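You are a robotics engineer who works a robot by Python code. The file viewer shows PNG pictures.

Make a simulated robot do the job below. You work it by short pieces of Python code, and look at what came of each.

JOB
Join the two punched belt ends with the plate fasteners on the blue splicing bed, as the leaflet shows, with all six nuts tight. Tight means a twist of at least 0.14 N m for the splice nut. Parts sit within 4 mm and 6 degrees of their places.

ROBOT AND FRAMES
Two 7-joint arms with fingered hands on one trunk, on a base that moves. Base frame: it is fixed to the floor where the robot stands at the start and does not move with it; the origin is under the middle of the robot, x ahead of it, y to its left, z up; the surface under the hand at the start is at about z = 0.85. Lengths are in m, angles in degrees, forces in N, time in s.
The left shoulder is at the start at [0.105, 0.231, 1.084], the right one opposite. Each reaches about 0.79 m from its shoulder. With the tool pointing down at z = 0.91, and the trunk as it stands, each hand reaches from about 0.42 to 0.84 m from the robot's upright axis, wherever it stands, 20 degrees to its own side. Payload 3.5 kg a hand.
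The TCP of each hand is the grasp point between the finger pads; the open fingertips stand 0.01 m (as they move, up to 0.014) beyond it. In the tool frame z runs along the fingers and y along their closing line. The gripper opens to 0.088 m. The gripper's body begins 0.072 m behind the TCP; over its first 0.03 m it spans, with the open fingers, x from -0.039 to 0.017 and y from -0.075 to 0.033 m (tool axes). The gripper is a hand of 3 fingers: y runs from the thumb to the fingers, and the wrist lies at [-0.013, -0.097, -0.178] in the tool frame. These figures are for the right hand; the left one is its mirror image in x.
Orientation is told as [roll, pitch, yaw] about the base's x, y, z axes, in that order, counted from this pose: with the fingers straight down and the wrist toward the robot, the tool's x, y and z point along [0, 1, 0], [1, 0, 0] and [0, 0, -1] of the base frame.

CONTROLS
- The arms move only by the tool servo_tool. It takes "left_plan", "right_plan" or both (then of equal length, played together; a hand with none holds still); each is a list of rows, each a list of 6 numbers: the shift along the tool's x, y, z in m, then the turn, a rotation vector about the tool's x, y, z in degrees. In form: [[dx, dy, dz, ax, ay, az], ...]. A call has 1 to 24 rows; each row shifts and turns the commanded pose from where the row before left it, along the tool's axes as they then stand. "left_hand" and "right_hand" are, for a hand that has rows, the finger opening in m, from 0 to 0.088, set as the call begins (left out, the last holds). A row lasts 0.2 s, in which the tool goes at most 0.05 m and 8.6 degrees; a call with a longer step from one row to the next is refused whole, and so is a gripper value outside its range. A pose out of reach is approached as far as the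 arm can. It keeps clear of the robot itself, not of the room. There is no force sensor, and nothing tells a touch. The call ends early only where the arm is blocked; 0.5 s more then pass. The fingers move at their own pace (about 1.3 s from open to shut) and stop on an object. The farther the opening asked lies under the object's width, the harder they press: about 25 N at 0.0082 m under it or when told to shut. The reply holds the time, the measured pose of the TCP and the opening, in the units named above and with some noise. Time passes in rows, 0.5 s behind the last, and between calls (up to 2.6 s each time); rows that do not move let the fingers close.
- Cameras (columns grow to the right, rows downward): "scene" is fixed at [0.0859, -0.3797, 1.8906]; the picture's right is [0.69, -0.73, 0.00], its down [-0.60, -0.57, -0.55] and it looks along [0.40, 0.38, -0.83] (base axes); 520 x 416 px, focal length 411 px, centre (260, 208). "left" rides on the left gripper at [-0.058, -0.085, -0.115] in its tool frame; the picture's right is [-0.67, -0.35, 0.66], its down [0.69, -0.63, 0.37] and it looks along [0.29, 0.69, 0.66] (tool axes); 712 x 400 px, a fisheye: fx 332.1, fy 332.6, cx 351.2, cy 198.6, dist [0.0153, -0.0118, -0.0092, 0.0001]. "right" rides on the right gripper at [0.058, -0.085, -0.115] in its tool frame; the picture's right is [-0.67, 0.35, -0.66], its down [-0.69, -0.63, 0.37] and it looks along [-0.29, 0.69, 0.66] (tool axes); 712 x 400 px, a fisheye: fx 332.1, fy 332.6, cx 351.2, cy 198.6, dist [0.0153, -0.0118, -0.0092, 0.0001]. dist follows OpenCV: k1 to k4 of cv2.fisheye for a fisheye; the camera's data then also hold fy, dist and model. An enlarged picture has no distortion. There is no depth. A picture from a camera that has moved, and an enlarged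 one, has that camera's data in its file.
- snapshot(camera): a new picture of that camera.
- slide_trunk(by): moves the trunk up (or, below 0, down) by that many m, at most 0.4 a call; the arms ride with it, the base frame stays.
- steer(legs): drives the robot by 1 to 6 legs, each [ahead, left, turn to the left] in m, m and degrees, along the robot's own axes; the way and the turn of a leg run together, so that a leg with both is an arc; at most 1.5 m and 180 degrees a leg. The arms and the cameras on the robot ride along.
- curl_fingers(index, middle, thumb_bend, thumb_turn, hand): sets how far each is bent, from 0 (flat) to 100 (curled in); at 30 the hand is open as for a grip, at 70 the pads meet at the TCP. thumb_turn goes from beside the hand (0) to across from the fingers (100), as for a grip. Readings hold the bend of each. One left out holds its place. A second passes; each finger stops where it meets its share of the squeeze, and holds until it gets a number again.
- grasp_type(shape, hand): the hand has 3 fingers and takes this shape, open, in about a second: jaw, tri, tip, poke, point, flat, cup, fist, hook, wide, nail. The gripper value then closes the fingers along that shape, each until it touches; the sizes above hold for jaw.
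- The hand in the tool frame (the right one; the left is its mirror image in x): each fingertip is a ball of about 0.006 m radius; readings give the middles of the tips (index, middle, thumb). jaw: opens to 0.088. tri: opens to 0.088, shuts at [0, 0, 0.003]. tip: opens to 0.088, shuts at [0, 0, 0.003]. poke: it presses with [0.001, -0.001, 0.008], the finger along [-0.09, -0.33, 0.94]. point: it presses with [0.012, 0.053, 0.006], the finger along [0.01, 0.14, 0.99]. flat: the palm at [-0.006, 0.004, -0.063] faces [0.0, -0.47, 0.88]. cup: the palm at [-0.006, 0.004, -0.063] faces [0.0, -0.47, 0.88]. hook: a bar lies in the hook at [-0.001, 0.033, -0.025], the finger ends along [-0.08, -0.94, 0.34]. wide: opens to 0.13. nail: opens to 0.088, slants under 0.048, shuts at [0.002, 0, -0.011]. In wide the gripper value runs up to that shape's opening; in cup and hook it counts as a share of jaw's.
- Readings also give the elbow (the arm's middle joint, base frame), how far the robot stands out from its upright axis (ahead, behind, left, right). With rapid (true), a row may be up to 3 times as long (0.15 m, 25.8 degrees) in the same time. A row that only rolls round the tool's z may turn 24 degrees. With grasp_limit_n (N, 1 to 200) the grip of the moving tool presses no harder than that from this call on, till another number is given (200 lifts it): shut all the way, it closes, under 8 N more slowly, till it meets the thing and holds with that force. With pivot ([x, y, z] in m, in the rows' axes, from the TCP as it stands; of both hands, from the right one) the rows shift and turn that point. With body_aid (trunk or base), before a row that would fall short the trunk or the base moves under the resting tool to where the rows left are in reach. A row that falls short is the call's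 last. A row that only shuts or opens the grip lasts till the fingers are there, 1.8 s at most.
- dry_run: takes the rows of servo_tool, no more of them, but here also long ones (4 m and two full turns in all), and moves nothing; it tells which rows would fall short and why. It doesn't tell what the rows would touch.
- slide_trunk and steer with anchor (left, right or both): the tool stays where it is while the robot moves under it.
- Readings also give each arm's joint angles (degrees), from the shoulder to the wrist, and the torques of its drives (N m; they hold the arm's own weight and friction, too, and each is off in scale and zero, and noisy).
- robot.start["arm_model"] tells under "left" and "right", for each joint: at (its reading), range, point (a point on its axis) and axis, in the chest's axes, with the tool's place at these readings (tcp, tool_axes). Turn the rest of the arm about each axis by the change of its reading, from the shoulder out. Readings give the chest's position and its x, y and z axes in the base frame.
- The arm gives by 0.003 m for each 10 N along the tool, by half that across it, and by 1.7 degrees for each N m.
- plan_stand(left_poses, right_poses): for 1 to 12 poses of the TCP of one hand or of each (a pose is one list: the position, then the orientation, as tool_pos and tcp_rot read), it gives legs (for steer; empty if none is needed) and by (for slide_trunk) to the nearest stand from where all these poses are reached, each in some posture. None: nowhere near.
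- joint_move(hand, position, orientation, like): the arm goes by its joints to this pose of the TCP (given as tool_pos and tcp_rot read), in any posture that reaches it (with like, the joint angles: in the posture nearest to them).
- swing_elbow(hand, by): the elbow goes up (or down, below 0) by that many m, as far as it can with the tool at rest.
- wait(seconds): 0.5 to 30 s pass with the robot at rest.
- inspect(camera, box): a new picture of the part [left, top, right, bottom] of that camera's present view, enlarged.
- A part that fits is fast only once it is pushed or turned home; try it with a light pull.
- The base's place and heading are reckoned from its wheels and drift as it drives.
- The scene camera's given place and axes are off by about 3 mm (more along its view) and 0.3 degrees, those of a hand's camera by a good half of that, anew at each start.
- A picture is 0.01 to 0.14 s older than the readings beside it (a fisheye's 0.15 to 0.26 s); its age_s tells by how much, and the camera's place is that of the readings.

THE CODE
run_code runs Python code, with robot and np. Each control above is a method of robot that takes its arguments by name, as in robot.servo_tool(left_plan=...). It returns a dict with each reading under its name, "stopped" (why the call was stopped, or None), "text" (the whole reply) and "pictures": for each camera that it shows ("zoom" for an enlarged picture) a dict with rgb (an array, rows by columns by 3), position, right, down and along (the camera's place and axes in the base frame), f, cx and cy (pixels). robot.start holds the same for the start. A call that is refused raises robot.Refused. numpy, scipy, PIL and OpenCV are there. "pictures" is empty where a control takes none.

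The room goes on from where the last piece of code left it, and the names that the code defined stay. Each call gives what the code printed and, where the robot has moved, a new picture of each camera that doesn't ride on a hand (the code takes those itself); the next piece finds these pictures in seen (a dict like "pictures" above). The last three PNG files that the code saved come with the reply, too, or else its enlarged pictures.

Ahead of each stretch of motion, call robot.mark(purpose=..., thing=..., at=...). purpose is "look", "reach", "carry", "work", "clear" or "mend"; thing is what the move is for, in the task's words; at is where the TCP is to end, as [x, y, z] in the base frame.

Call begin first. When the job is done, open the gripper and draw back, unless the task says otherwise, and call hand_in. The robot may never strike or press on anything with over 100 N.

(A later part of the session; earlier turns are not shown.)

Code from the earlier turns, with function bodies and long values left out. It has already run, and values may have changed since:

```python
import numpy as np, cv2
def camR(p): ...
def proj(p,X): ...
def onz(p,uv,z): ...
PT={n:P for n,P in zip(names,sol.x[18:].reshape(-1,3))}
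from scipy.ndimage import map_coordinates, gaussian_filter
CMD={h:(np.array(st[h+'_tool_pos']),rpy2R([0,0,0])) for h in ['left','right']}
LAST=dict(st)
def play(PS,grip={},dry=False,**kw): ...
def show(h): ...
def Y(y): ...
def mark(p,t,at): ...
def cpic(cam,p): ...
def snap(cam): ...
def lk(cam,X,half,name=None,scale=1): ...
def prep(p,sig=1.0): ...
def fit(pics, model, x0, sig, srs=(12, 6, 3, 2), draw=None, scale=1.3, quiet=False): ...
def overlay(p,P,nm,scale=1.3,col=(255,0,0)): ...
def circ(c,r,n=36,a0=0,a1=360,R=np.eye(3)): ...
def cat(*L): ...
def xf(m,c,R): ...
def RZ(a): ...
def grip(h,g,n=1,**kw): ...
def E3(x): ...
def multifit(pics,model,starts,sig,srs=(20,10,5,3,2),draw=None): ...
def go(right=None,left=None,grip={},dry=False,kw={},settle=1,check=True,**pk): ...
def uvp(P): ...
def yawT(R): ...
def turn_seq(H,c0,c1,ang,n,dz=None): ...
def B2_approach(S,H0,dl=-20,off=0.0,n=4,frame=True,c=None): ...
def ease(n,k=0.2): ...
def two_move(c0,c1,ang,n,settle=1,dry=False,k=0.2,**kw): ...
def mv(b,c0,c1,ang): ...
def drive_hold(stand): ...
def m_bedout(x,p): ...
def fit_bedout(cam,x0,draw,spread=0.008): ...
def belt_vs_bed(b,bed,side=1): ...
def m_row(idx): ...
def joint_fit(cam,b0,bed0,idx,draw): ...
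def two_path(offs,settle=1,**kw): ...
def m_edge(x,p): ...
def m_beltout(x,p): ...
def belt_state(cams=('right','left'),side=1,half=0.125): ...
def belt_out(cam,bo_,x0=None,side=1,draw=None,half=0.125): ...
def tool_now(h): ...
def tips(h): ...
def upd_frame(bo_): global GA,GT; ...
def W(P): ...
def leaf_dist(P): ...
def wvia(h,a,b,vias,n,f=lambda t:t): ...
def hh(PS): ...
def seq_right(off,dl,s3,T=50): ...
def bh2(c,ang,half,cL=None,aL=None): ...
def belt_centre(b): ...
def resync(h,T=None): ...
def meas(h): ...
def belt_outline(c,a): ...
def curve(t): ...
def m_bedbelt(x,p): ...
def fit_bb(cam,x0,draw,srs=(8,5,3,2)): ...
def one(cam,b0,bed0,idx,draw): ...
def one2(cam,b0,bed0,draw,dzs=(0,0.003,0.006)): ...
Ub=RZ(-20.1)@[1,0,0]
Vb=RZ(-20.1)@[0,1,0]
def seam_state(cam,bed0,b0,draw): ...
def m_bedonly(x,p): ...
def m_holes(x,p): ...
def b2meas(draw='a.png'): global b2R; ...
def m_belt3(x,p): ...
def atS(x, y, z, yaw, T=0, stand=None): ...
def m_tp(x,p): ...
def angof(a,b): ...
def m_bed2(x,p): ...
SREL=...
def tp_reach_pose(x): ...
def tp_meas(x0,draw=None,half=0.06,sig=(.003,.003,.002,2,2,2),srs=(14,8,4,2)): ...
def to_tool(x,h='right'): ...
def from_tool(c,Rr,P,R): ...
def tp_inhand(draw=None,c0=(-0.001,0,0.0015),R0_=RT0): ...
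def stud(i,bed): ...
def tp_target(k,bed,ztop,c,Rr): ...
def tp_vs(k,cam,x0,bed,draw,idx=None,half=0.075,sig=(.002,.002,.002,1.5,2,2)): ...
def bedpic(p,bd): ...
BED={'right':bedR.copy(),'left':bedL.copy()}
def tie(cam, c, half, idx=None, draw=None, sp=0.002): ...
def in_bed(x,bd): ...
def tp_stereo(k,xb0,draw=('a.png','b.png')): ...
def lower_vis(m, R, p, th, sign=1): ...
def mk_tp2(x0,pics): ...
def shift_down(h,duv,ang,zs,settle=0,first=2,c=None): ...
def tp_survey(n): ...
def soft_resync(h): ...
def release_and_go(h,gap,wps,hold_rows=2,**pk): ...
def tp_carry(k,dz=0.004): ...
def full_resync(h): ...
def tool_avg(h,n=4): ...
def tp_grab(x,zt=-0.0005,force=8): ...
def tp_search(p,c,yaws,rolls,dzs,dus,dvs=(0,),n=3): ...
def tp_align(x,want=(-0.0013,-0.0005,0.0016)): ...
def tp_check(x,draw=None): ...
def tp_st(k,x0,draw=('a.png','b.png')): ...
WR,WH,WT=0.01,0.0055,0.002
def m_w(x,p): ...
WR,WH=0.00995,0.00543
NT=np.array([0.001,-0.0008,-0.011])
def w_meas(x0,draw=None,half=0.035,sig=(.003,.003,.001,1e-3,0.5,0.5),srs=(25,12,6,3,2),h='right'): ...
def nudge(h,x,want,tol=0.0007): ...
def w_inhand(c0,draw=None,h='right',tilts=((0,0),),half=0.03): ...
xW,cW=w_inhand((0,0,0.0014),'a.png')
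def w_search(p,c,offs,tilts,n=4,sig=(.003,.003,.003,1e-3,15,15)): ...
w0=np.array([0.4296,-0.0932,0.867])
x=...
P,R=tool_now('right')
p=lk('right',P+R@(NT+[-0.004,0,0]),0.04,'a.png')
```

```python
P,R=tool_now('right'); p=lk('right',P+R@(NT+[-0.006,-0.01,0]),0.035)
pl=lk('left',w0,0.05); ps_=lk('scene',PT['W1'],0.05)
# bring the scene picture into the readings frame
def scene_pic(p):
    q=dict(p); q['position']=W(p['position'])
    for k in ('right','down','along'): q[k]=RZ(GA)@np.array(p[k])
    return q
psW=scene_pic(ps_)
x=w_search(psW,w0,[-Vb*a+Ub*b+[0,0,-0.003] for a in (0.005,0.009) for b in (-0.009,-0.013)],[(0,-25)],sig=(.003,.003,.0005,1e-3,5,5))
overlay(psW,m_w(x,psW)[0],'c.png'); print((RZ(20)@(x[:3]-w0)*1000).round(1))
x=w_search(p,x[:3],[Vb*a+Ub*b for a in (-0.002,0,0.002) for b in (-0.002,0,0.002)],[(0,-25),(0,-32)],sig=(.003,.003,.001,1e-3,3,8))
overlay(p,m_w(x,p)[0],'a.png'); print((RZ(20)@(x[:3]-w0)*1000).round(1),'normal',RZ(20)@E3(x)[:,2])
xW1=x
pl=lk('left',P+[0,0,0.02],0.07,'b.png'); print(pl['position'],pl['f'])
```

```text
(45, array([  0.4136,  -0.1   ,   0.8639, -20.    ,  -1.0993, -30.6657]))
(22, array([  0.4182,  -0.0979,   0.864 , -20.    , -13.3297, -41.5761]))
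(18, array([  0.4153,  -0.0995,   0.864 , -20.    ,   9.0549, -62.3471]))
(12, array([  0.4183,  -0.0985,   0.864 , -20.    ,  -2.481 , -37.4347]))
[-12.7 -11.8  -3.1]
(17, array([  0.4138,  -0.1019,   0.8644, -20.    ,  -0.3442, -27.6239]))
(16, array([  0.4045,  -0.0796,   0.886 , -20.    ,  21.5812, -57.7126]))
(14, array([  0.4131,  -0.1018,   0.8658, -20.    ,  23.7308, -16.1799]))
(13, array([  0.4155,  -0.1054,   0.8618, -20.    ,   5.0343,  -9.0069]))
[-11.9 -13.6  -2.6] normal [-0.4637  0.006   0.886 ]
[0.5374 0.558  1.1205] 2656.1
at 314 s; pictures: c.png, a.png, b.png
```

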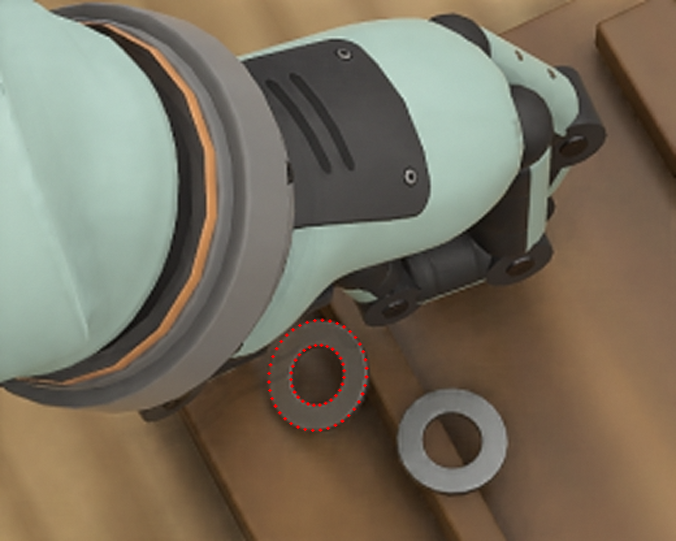

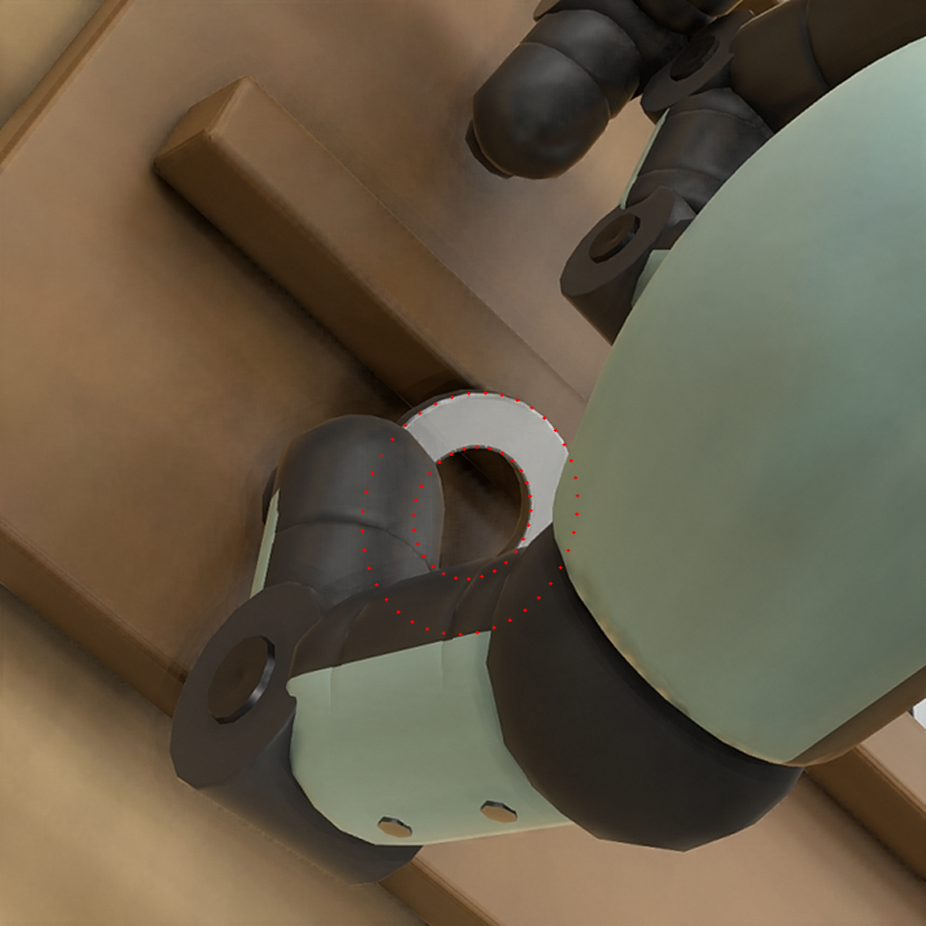

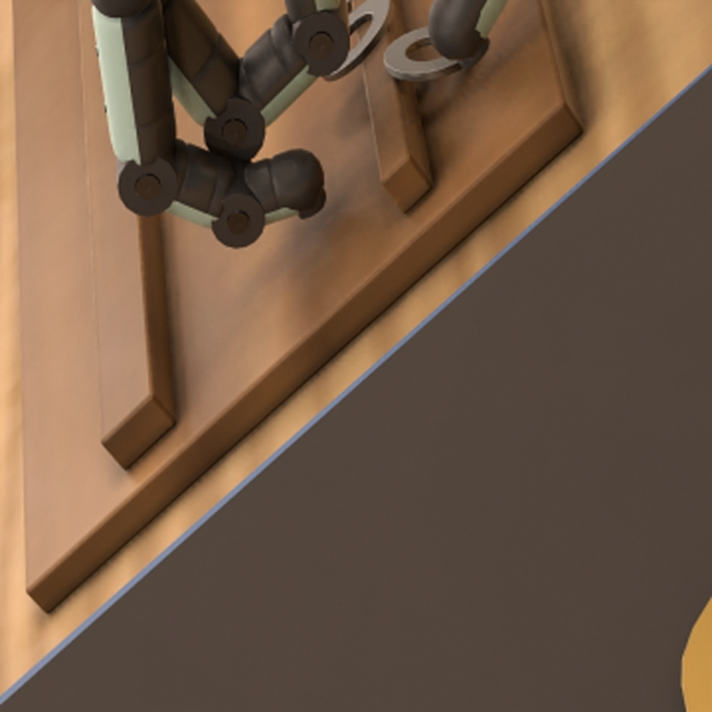

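```python
def ray(p,uv):
    d=camR(p)@np.array([(uv[0]-p['cx'])/p['f'],(uv[1]-p['cy'])/p.get('fy',p['f']),1.0]); return np.array(p['position']),d/np.linalg.norm(d)
def on_toolx(p,uv,P,R,xt):
    o,d=ray(p,uv); o=R.T@(o-P); d=R.T@d; t=(xt-o[0])/d[0]; return (o+t*d)*1000
for nm,uv,xt in [('ball',(295,177),0.001),('nail',(323,203),0.004),('DIP',(238,221),0.009),('PIP',(148,186),0.009),('thumb ball',(456,33),0.001),('thumb nail',(470,62),0.004),('mid DIP',(320,42),0.0),('mid PIP',(233,128),0.0)]:
    print(nm,on_toolx(pl,uv,P,R,xt).round(1))
# rail edges in the right picture
for uv in [(243,80),(213,135),(480,290),(390,310),(160,155),(560,390)]:
    X=onz(p,np.array(uv)/1.3,0.865); print(uv,(RZ(20)@(X-w0)*1000).round(1))
```

```text
ball [  1.   24.2 -10.4]
nail [ 4.  22.  -3.5]
DIP [  9.  37. -15.]
PIP [  9.   47.2 -33. ]
thumb ball [  1.  -17.8  -9.1]
thumb nail [  4.  -17.5  -4.1]
mid DIP [  0.    4.8 -26.2]
mid PIP [  0.   28.6 -26.1]
(243, 80) [ 4.  24.2 -2. ]
(213, 135) [-2.4 23.7 -2. ]
(480, 290) [ 5.5 -4.9 -2. ]
(390, 310) [-2.9  2.2 -2. ]
(160, 155) [-7.3 26.4 -2. ]
(560, 390) [  3.6 -16.9  -2. ]
at 314 s; pictures: none, as the robot has not moved
```

```python
def ray(p,uv):
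    uv=np.asarray(uv,float); x=(uv[0]-p['cx'])/p['f']; y=(uv[1]-p['cy'])/p.get('fy',p['f'])
    if p.get('model')=='fisheye':
        td=np.hypot(x,y); t=td; k=p['dist']
        for i in range(10): t=td/(1+k[0]*t**2+k[1]*t**4+k[2]*t**6+k[3]*t**8)
        s=np.tan(t)/max(td,1e-9); x*=s; y*=s
    d=camR(p)@np.array([x,y,1.0]); return np.array(p['position']),d/np.linalg.norm(d)
P,R=tool_now('right'); P0,R0=CMD['right']
tb=P+R@[0.0004,-0.0217,-0.011]; zb=0.8576
def rel_w0(u,v,h): return np.r_[(w0+Ub*u+Vb*v)[:2],zb+h]
pts=[rel_w0(-0.020,-0.003,0.0145),rel_w0(-0.0155,-0.0105,0.0145),rel_w0(-0.0137,-0.0129,0.0125),rel_w0(-0.0135,-0.0129,0.0095),rel_w0(-0.014,-0.0129,0.0078),rel_w0(-0.017,-0.0129,0.0068),rel_w0(-0.0205,-0.0129,0.006)]
mark('mend','washer',P0+pts[-1]-tb)
play({'right':[(P0+q_-tb,R0) for q_ in pts]}); show('right')
ps_=lk('scene',PT['W1'],0.05,'c.png'); P,R=tool_now('right'); p=lk('right',P+R@(NT+[0,-0.02,0]),0.035,'a.png'); pl=lk('left',w0,0.05,'b.png')
```

```text
right t 317.5 [0.4259, -0.1061, 0.8555] [-0.2, -0.2, -20.0] gap 0.032 err [ 0.  -0.3  3. ] [-0.21 -0.07 -0.02]
at 318 s; pictures: scene, c.png, a.png, b.png
```

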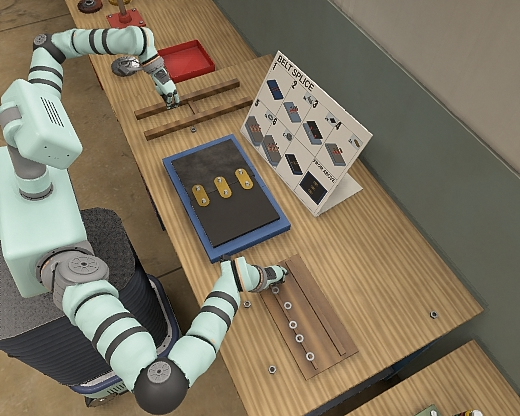

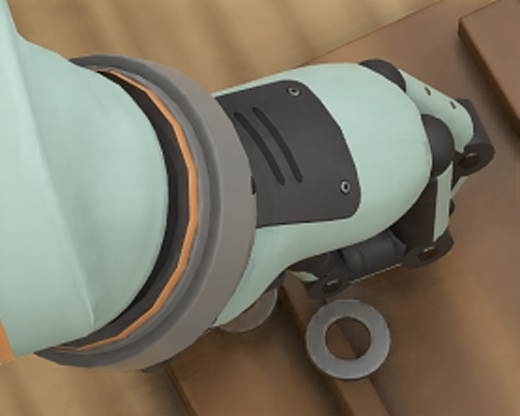

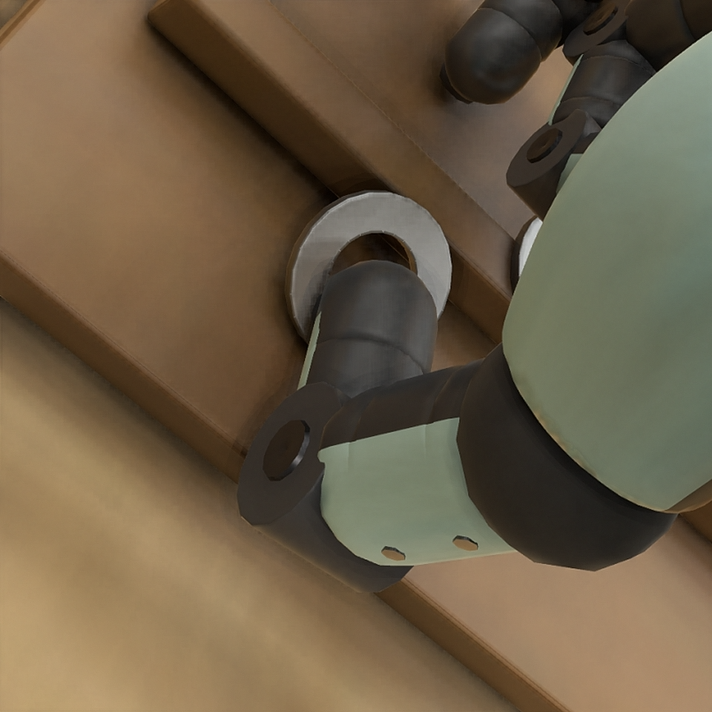

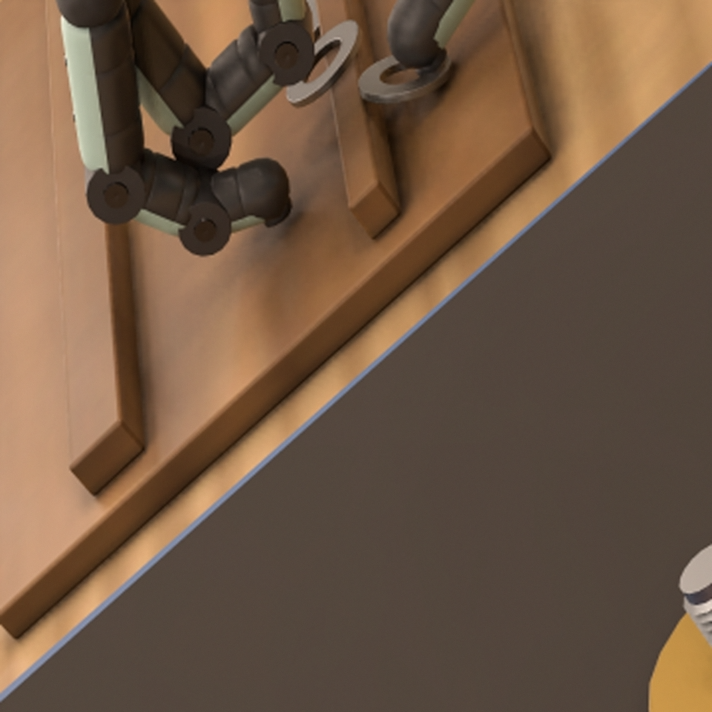

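```python
x=w_search(p,xW1[:3],[Vb*a+Ub*b+[0,0,z] for a in (-0.002,0.001) for b in (-0.004,-0.002,0) for z in (-0.001,0.001)],[(0,-22)],sig=(.003,.003,.002,1e-3,3,8),n=3)
overlay(p,m_w(x,p)[0],'a.png'); print((RZ(20)@(x[:3]-w0)*1000).round(1),'thumb',(RZ(20)@(tips('right')[2]-w0)*1000).round(1),LAST['right_fingertips'])
P0,R0=CMD['right']
mark('mend','washer',P0-Ub*0.005)
play({'right':[(P0-Ub*a+[0,0,0.001],R0) for a in (0.002,0.004,0.005)]}); show('right')
P,R=tool_now('right'); p=lk('right',P+R@(NT+[0,-0.02,0]),0.035,'c.png'); pl=lk('left',w0,0.05,'b.png')
```

```text
(23, array([  0.4109,  -0.0995,   0.8677, -20.    ,   2.1678, -22.9367]))
(21, array([  0.4077,  -0.0955,   0.8735, -20.    ,   2.8464, -17.5929]))
(21, array([  0.4078,  -0.0955,   0.8735, -20.    ,   2.744 , -17.4263]))
[-15.5 -12.3   0.7] thumb [-21.6 -12.2   1.2] [[0.0008, 0.0223, -0.0098], [-0.0074, -0.0029, -0.0398], [0.0018, -0.021, -0.0139]]
right t 321.2 [0.4209, -0.1032, 0.8554] [-0.2, -0.2, -20.0] gap 0.0313 err [ 0.7  0.9 -0.1] [-0.13 -0.08  0.02]
at 322 s; pictures: scene, a.png, c.png, b.png
```

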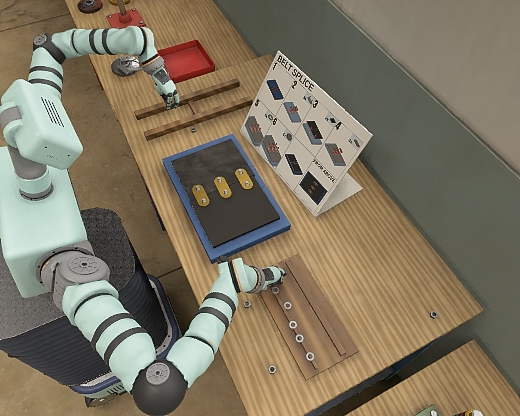

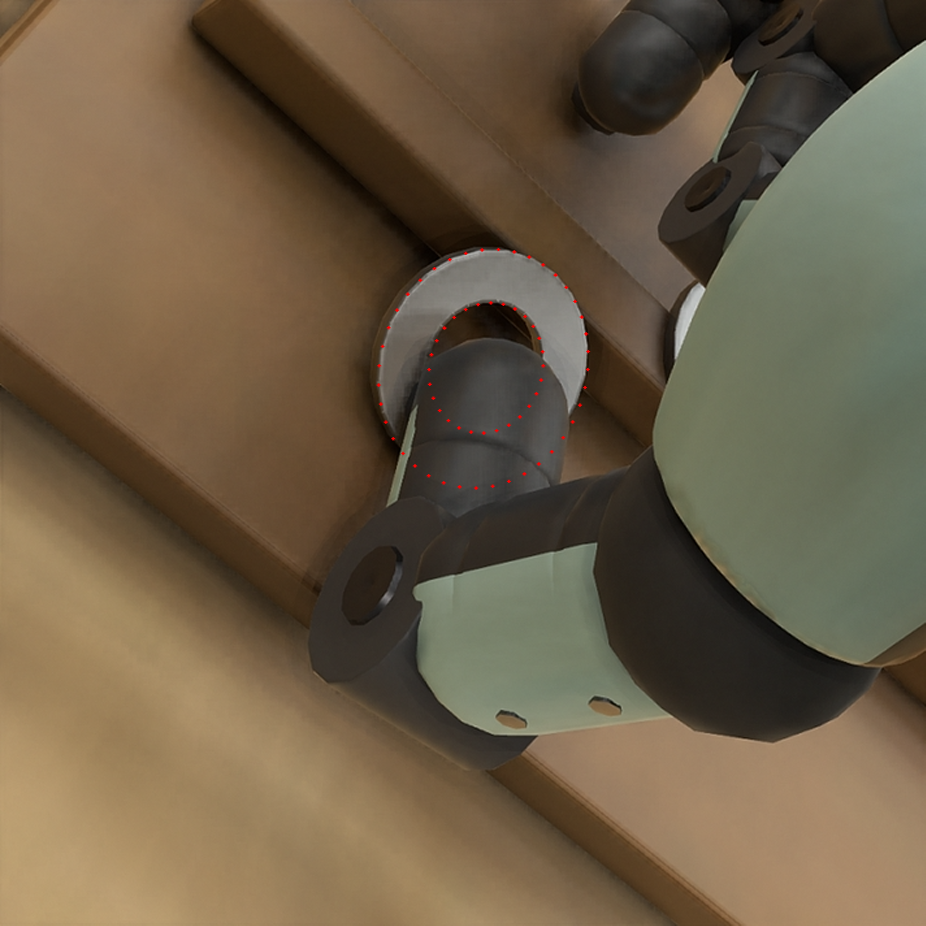

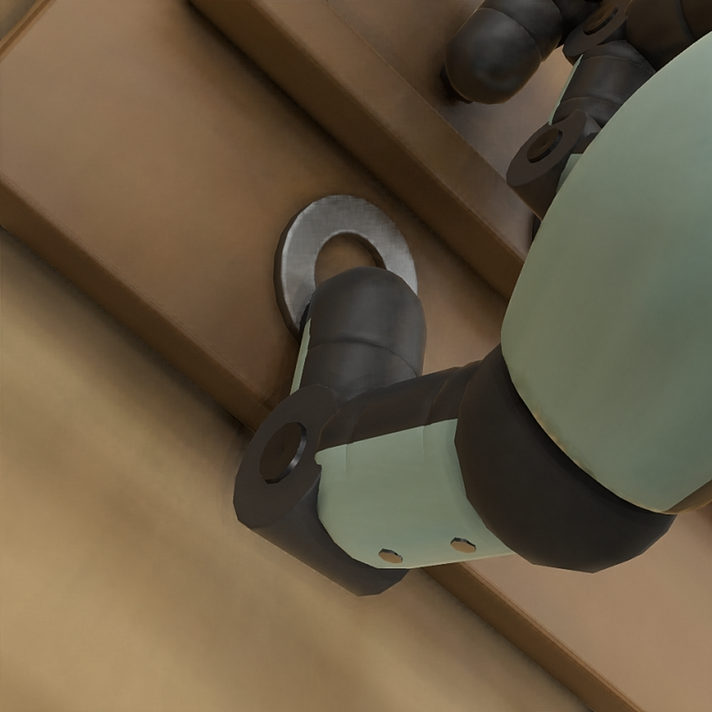

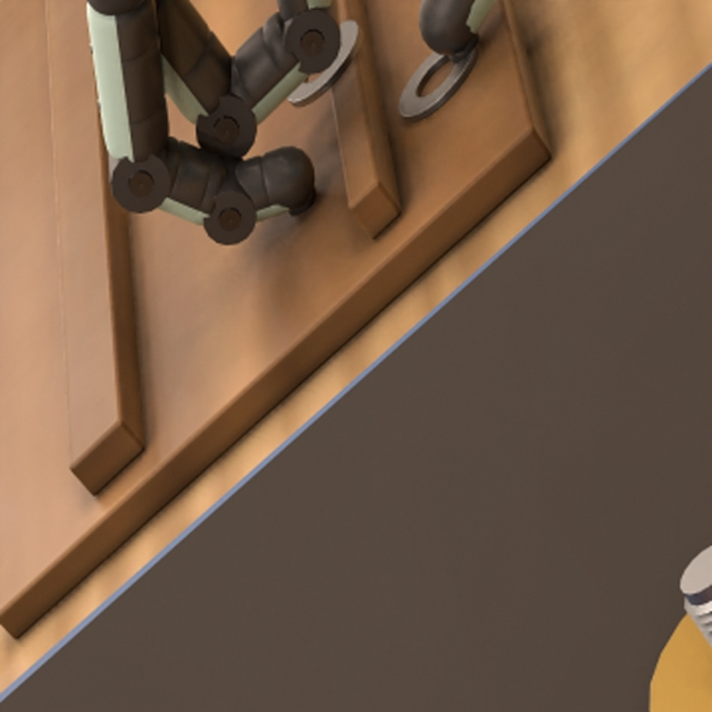

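```python
x=w_search(p,np.r_[(w0-Ub*0.018-Vb*0.012)[:2],0.8602],[Vb*a+Ub*b for a in (-0.002,0.001) for b in (-0.002,0,0.002)],[(0,0)],sig=(.003,.003,.0007,1e-3,0.5,0.5),n=2)
xW=x.copy(); print((RZ(20)@(x[:3]-w0)*1000).round(1))
full_resync('right'); P0,R0=CMD['right']; R1=Y(70)
Pg=np.r_[xW[:2],0.8592+0.0045+0.012]-R1@NT
mark('mend','washer',Pg)
go(right=[(P0+[0,0,0.02],Y(-16)),(Pg+[0,0,0.012],Y(60)),(Pg,R1)],v=0.02,w=8.5,v0=0.006,v1=0.006,acc=0.01,blend=0.008,settle=0)
print(LAST['right_joint angles'])
xW,p=w_meas(xW,'a.png')
```

```text
(22, array([  0.4024,  -0.0897,   0.8722, -20.    ,  -0.1554,   6.724 ]))
(19, array([  0.4023,  -0.0897,   0.8723, -20.    ,  -0.0196,   6.5026]))
[-26.8  -6.1   5.2]
right t 326.7 [0.4031, -0.0896, 0.8661] [0.0, 0.1, 70.2] gap 0.0323 err [-1.1 -0.1  0.2] [0.06 0.03 0.29]
[75.9, 90.9, -69.9, 96.2, 156.6, -78.3, -57.4]
fit inliers/total/med (6, 68, 0.19)
washer [  0.4045  -0.0912   0.8714 -20.      -0.3062   6.8741] in tool rel. tips [-4.1 -0.7  5.5]
at 328 s; pictures: scene, a.png
```

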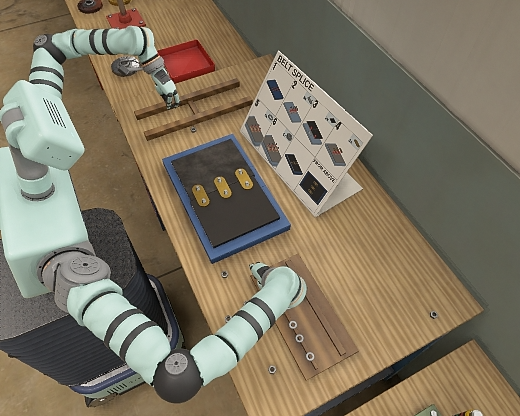

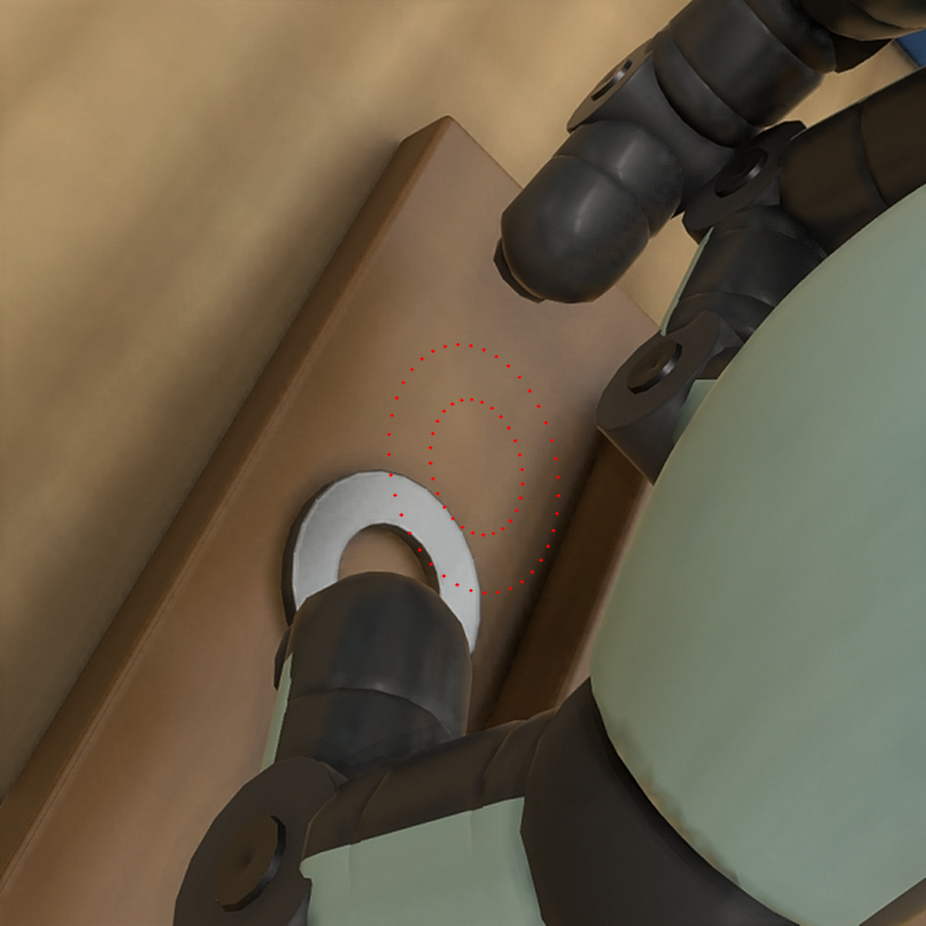

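```python
def gradmag(p):
    if '_g' not in p:
        im=prep(p); g=np.sqrt(sum(np.gradient(im[...,c],axis=a)**2 for c in range(3) for a in (0,1))); p['_g']=gaussian_filter(np.minimum(g,12),1.5)
    return p['_g']
def escore(p,P):
    uv=proj(p,P); return map_coordinates(gradmag(p),[uv[...,1],uv[...,0]],order=1,mode='constant').mean(-1)
def grid_best(p,pts,rad,step,n=4):
    g=np.arange(-rad,rad+1e-9,step); D=np.array([[a,b,0] for a in g for b in g]); s=escore(p,pts[None]+D[:,None]); out=[]
    for i in np.argsort(-s):
        if all(np.linalg.norm(D[i]-o)>0.0012 for o in out): out.append(D[i])
        if len(out)==n: break
    return out
def w_flat(p,c,rad=0.006,draw=None,zsig=1e-5):
    x0=np.r_[c,0,0,0]; D=grid_best(p,m_w(x0,p)[0],rad,0.0003)
    return multifit([p],m_w,[x0+np.r_[d,0,0,0] for d in D],[.003,.003,zsig,1e-4,1e-3,1e-3],srs=(8,4,2),draw=[draw])[0]
def w_look(c,rad=0.006,draw=None,h='right',zsig=1e-5):
    p=lk(h,c,0.03+rad); x=w_flat(p,c,rad,draw,zsig); P,R=tool_now(h)
    print('washer',x[:3],'rel. tips',((R.T@(x[:3]-P)-NT)*1000).round(1)); return x,p
xW,p=w_look(np.r_[(w0-Ub*0.018-Vb*0.012)[:2],0.8608],0.008,'a.png'); print((RZ(20)@(xW[:3]-w0)*1000).round(1))
x2=w_flat(p,xW[:3],0.001,None,zsig=0.002); print(x2)
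```

```text
fit inliers/total/med (23, 68, 0.31)
washer [ 0.406  -0.0978  0.8608] rel. tips [-7.8 -6.5 16.2]
[-20.6 -12.3  -6.2]
fit inliers/total/med (33, 68, 0.17)
[ 0.4072 -0.0969  0.8592  0.      0.     -0.    ]
at 332 s; pictures: a.png
```

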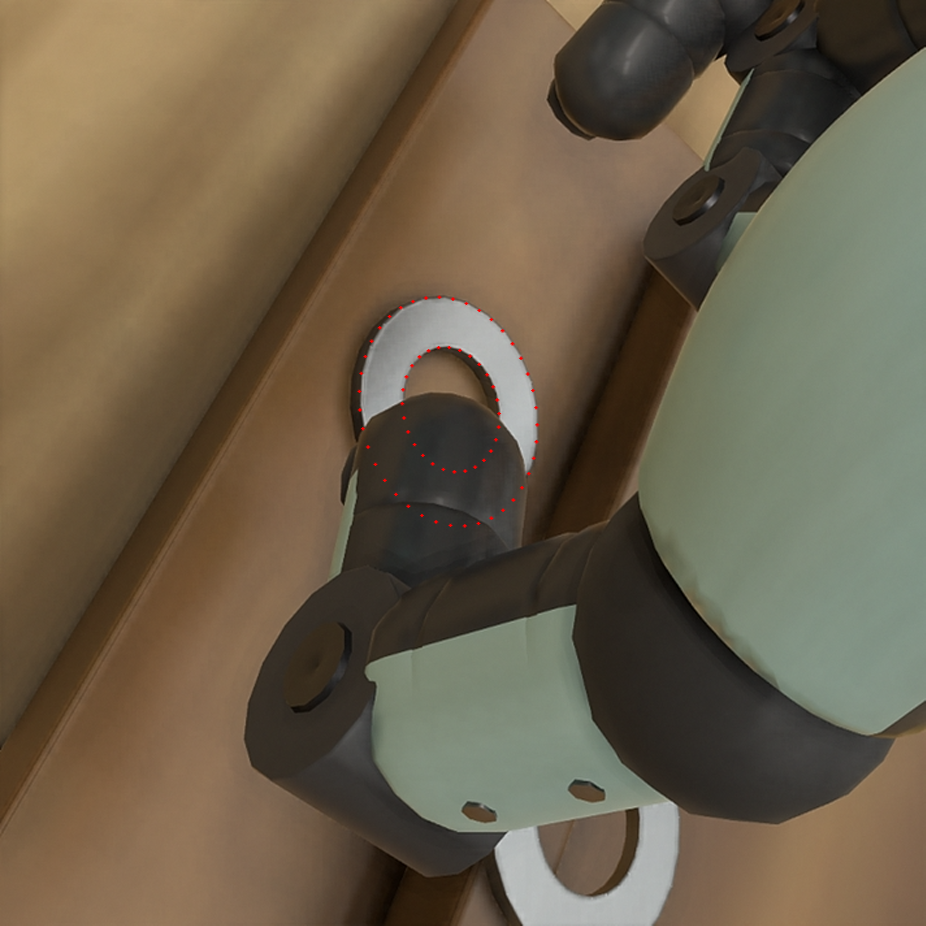

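```python
def move_rel_tips(h,X,want,n=None,lat_first=True):
    # put the point X at 'want' (tool axes, from the middle of the nail tips)
    P,R=tool_now(h); d=np.array(X[:3])-(P+R@(NT+np.array(want))); P0,R0=CMD[h]
    n=n or max(1,int(np.ceil(max(abs(d[2]),np.linalg.norm(d[:2])*1.3)/0.004)))
    play({h:[(P0+d*np.array([min(1,1.6*a),min(1,1.6*a),a]),R0) for a in np.linspace(0,1,n+1)[1:]]}); return d
xW=x2
mark('mend','washer',xW[:3])
move_rel_tips('right',xW,(0,0,0.007))
xW,p=w_look(xW[:3],0.003,'a.png',zsig=0.002); print(LAST['right_fingertips'])
```

```text
fit inliers/total/med (48, 68, 0.15)
washer [ 0.4074 -0.0974  0.8587] rel. tips [-0.4  0.9  7.9]
[[0.0008, 0.0223, -0.0098], [-0.0074, -0.0029, -0.0398], [0.0012, -0.0227, -0.0118]]
at 334 s; pictures: scene, a.png
```

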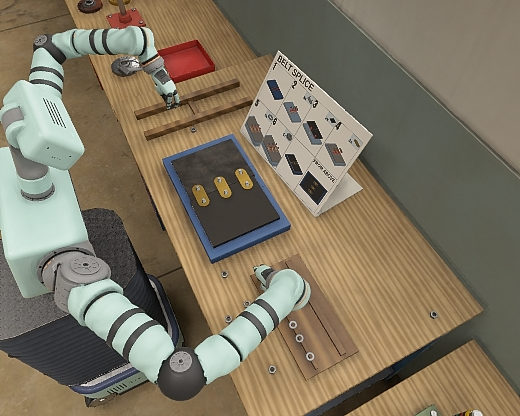

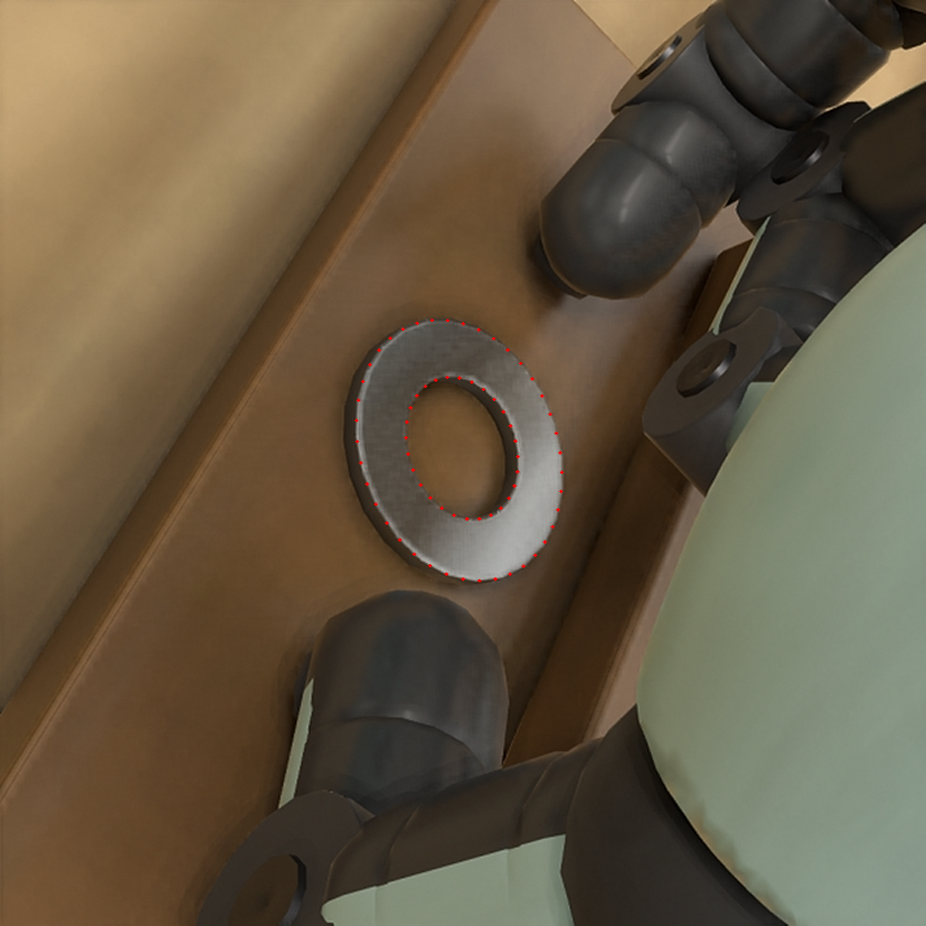

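```python
mark('reach','washer',xW[:3])
move_rel_tips('right',xW,(0.0005,0.0005,0.0023),n=2)
grip('right',0.0,n=3,grasp_limit_n=5)
def w_inhand(c0,draw=None,h='right',tilts=((0,0),),half=0.03,zs=(-0.002,0,0.002)):
    P,R=tool_now(h); p=lk(h,P+R@NT,half); y=yawT(R)[0]; st_=[]
    for a,b in tilts:
        for dz in zs:
            x0=np.r_[P+R@(NT+np.array(c0)+[0,0,dz]),y,a,b]
            st_+=[x0+np.r_[d,0,0,0] for d in grid_best(p,m_w(x0,p)[0],0.004,0.0004,n=1)]
    x,q=multifit([p],m_w,st_,[.002,.002,.001,1e-3,4,4],srs=(12,6,3,2),draw=[draw])
    c=R.T@(x[:3]-P)-NT; print('washer',x,'rel. tips',(c*1000).round(1)); return x,c
xW,cW=w_inhand((0,0,0.003),'a.png'); pl=lk('left',xW[:3],0.05,'b.png')
```

```text
right t 336.3 [0.4098, -0.0954, 0.8526] [0.0, 0.2, 70.0] gap 0.0173 err [-1.8  1.4  4.8] [ 0.01  0.03 -0.  ]
[73.0, 93.0, 50.0, 100.0] [[0.0015, 0.0122, -0.0108], [-0.0074, -0.0029, -0.0398], [0.001, -0.0158, -0.0113]]
fit inliers/total/med (37, 68, 0.39)
washer [ 0.4075 -0.0963  0.859  69.9971 -0.5218 -0.5645] rel. tips [ 0.3 -0.3  5.2]
at 338 s; pictures: scene, a.png, b.png
```

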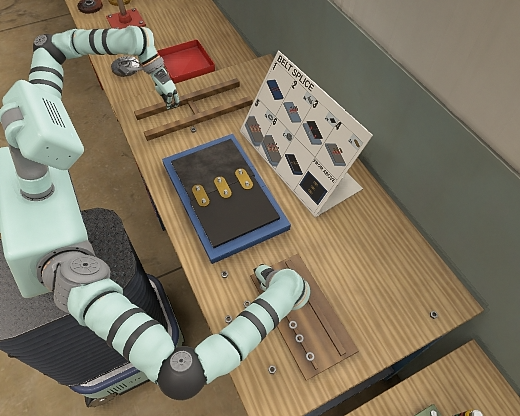

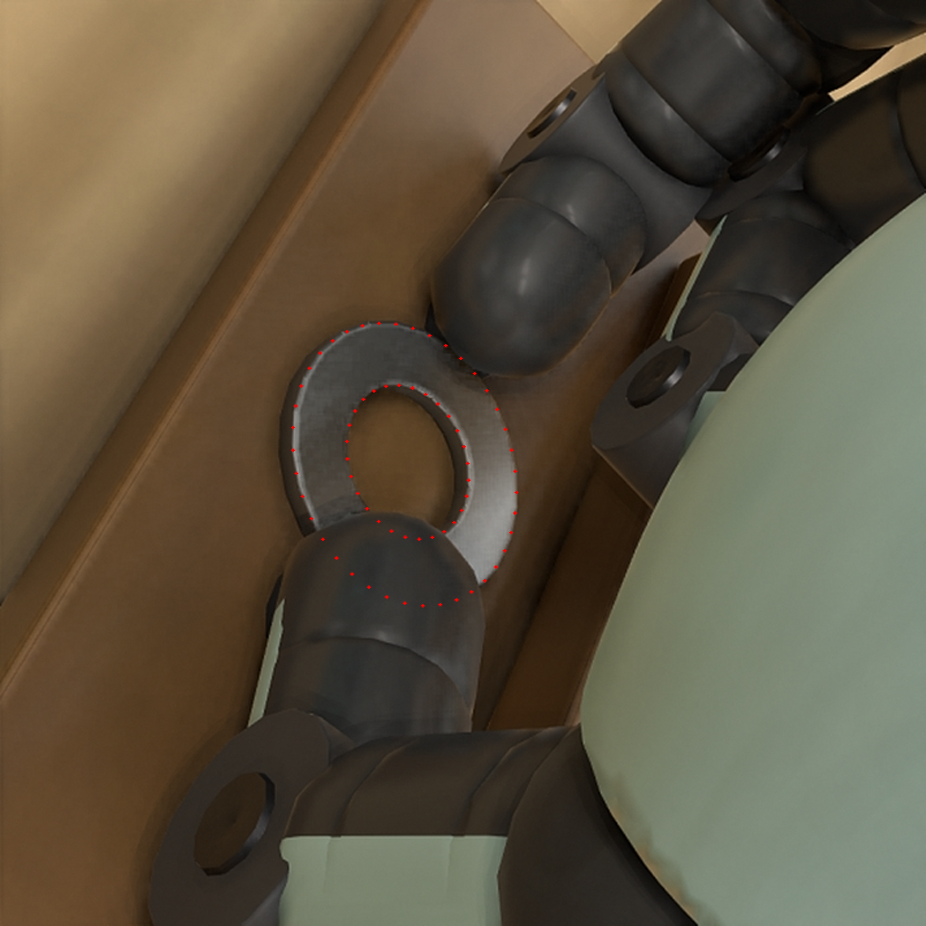

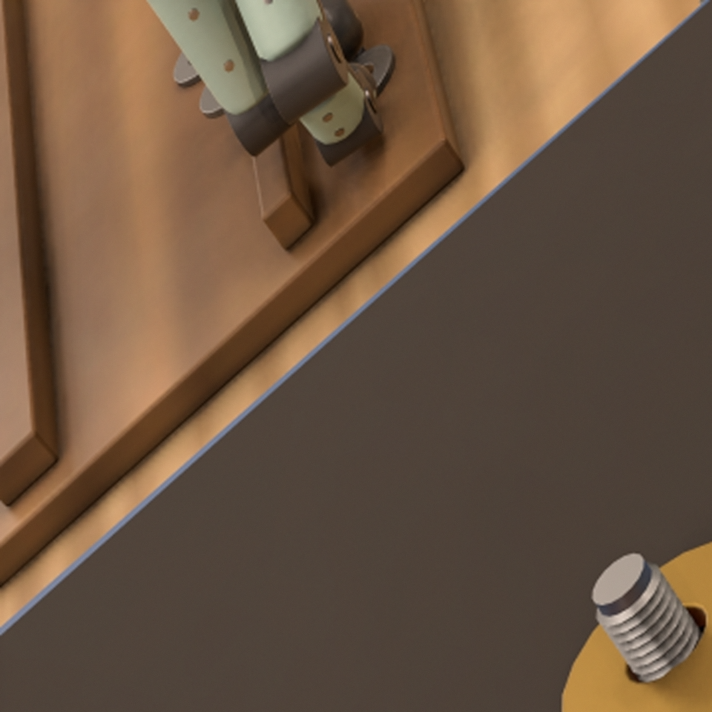

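```python
P0,R0=CMD['right']
mark('carry','washer',P0+[0,0,0.024])
play({'right':[(P0+[0,0,z],R0) for z in (0.006,0.014,0.022)]}); show('right'); print(LAST['right_fingertips'])
xW,cW=w_inhand((0,0,0.005),'a.png',tilts=((0,0),(10,0),(-10,0),(0,10),(0,-10))); pl=lk('left',xW[:3],0.05,'b.png')
```

```text
right t 338.9 [0.411, -0.0963, 0.8699] [0.0, 0.2, 70.1] gap 0.0144 err [-1.2  0.1  2.2] [0.03 0.08 0.15]
[[0.002, 0.0114, -0.0102], [-0.0071, -0.0019, -0.0476], [0.002, -0.0136, -0.0122]]
fit inliers/total/med (31, 68, 0.41)
washer [ 0.4072 -0.0984  0.8786 70.1531  1.1362  0.7592] rel. tips [ 0.9 -1.3  4.9]
Traceback (most recent call last):
  File "code149", line 4, in <module>
    xW,cW=w_inhand((0,0,0.005),'a.png',tilts=((0,0),(10,0),(-10,0),(0,10),(0,-10))); pl=lk('left',xW[:3],0.05,'b.png')
                                                                                        ~~^^^^^^^^^^^^^^^^^^^^^^^^^^^^
  File "code15", line 71, in lk
    z=look(cam,X,half,snap(cam),name,scale); q=cpic(cam,z); q['raw']={k:v for k,v in z.items() if k!='rgb'}; q['cam']=cam; return q
  File "code7", line 9, in look
    return zoom(cam,box,name,scale)
  File "code2", line 3, in zoom
    r=robot.inspect(camera=cam,box=box); z=r['pictures']['zoom']
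Refused: -3 is not a number from 0 to 400
at 341 s; pictures: scene, a.png
```

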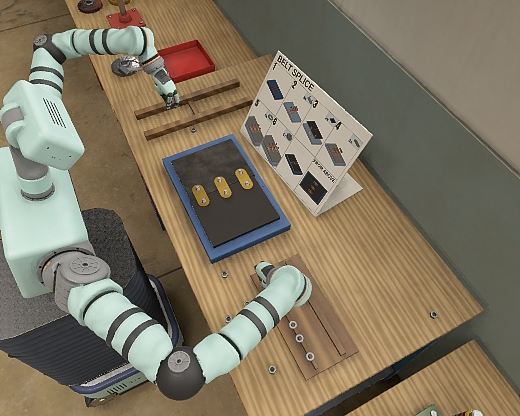

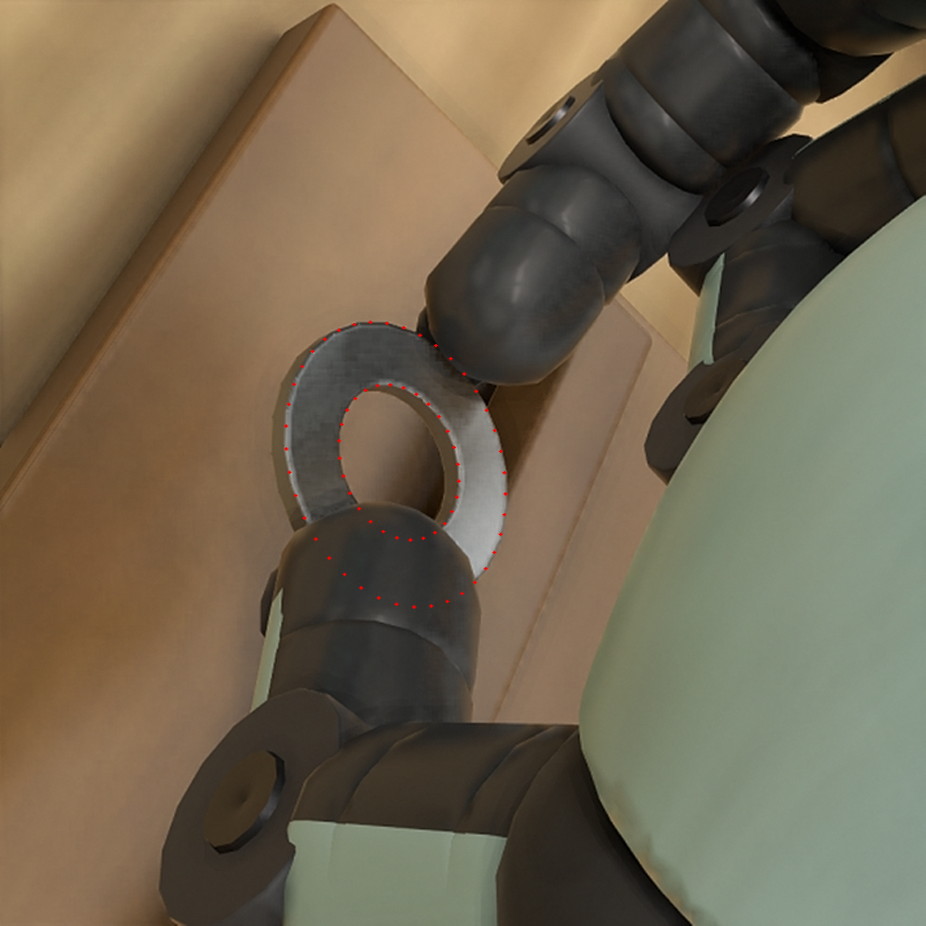

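```python
def carry_small(i,c,ztop,yaw,thing,h='right',lift=0.06,v=0.04):
    # c: the part's top centre relative to the nail tips (tool axes); ztop: height of its top over the bed at the end
    full_resync(h); P0,R0=CMD[h]; R1=Y(yaw); S=stud(i,BED[h]); S[2]=BED[h][2]+ztop
    Pt=S-R1@(NT+c); mark('carry',thing,Pt)
    zt=Pt[2]+0.028; y0=yawT(R0)[0]; dv=(Pt-P0)*[1,1,0]; dv/=np.linalg.norm(dv)
    go(**{h:[(np.r_[P0[:2],max(zt,P0[2]+0.02)],Y(y0+0.1*(yaw-y0))),(np.r_[Pt[:2],zt],Y(yaw-0.05*(yaw-y0))),(Pt,R1)]},v=v,v0=0.008,v1=0.004,acc=0.009,blend=0.03,settle=0)
def mk_w2(x0,pics):
    vis={}; o=circ([0,0,0],WR,40); top=cat(o,circ([0,0,0],WH,28))
    for p in pics:
        Pw,Tw=xf(o,x0[:3],E3(x0)); n=o[0]@E3(x0).T/WR; d=p['position']-Pw; d/=np.linalg.norm(d,axis=1)[:,None]; vis[id(p)]=(n*d).sum(1)>0.3
    def m(x,p):
        v=vis[id(p)]; return xf(cat(top,(o[0][v]-[0,0,WT],o[1][v])),x[:3],E3(x))
    return m
def tie2(cam,c,half,i):
    return tie(cam,c,half,idx=[j for j in range(6) if j!=i])
def w_stereo(i,c,draw=('a.png','b.png'),h='right'):
    P,R=tool_now(h); X=P+R@(NT+c)
    ps=[tie2('right',SREL[i]*[0.45,0.4,1],0.075,i),tie2('left',SREL[i]*[0.6,0.5,1],0.07,i)]
    x0=in_bed(np.r_[X,yawT(R)[0],0,0],BED[h]); m=mk_w2(x0,ps)
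    g=np.arange(-0.003,0.0031,0.0004); D=np.array([[a,b,z] for a in g for b in g for z in g])
    s=sum(escore(p,m(x0,p)[0][None]+D[:,None]) for p in ps); st_=[]
    for k in np.argsort(-s):
        if all(np.linalg.norm(D[k]-o)>0.001 for o in st_): st_.append(D[k])
        if len(st_)==5: break
    x,q=multifit(ps,m,[x0+np.r_[d,0,0,0] for d in st_],[.002,.002,.002,1e-3,3,3],srs=(6,3,2))
    for p,nm in zip(ps,draw):
        if nm:
            uv=proj(p,x[:3]); q_=dict(p); w=170; a,b=int(max(0,uv[0]-w)),int(max(0,uv[1]-w)); q_['rgb']=p['rgb'][b:b+2*w,a:a+2*w]; q_['cx']=p['cx']-a; q_['cy']=p['cy']-b
            overlay(q_,np.vstack([m(x,p)[0],circ(SREL[i],0.0039,24)[0]]),nm,2)
    e=x[:3]-SREL[i]; print('washer-stud',(e*1000).round(1),'tilt',x[4:].round(1),'(from the hand alone',((x0[:3]-SREL[i])*1000).round(1),')'); return x,e
BED['right']=np.r_[0.5467,0.2005,0.8795,-20.0]
carry_small(2,cW,0.028+0.007,5,'washer')
print(LAST['right_finger_gap'])
xw,e=w_stereo(2,cW)
```

```text
right t 347.1 [0.6259, 0.1972, 0.9039] [0.0, -0.1, 4.9] gap 0.0 err [ 2.4 -0.6 -3.3] [ 0.12 -0.02 -0.05]
0.0
right tied [  0.5461   0.199    0.8793 -19.7284] (63, 120, 0.18)
left tied [  0.5481   0.1991   0.8803 -19.7553] (38, 120, 0.21)
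fit inliers/total/med (33, 164, 0.5)
washer-stud [ 2.2 -2.5  0.6] tilt [ 0.4 -5.9] (from the hand alone [2.6 1.5 3.9] )
at 349 s; pictures: scene, a.png, b.png
```

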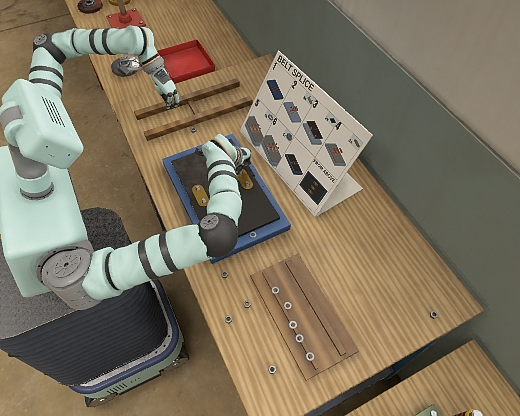

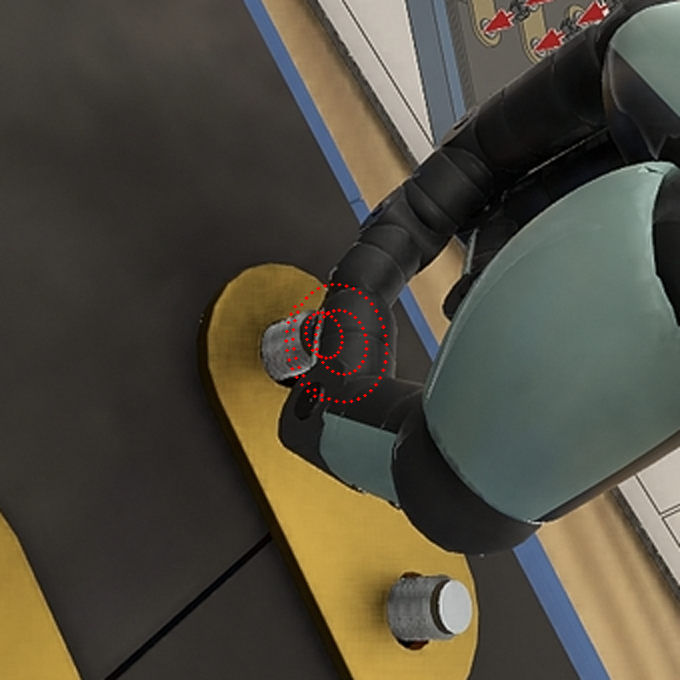

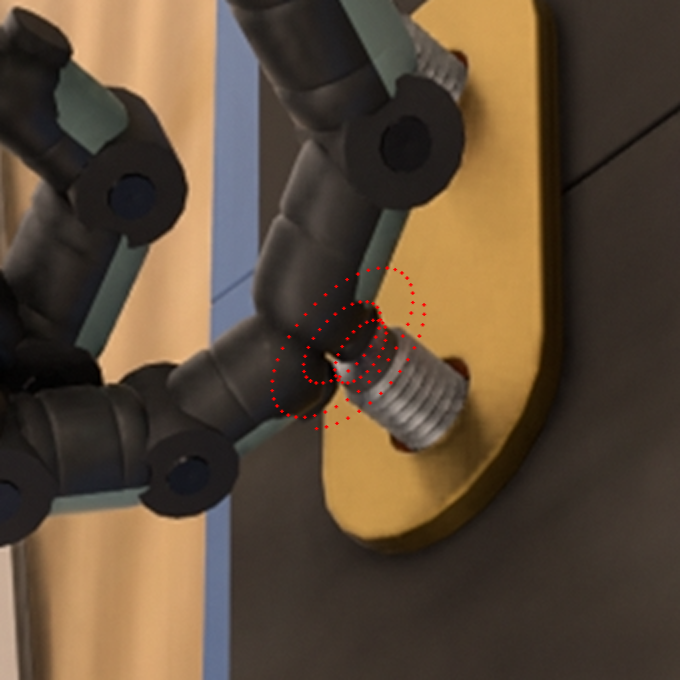

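```python
s=snap('scene'); X=onz(cpic('scene',s),(253,235),0.882); ps_=lk('scene',X,0.04); x=w_flat(ps_,X,0.006,'a.png'); xW=np.r_[W(x[:3]),0,0,0]
print(x[:3],uvp(x[:3]),'rel bed',(RZ(20)@(xW[:3]-BED['right'][:3])*1000).round(1))
P,R=tool_now('right'); pl=lk('left',P+R@NT,0.03,'b.png')
import time
t=time.time(); s=robot.snapshot(camera='right'); print(time.time()-t, s.get('clock')); t=time.time(); s=robot.inspect(camera='right',box=[200,150,400,350]); print(time.time()-t,s.get('clock'))
```

```text
fit inliers/total/med (10, 68, 0.21)
[0.5004 0.0232 0.882 ] [0.4624 0.1927 0.882 ] rel bed [  13.  -184.     2.7]
2.5428783893585205 None
2.038662910461426 None
at 353 s; pictures: a.png, b.png
```

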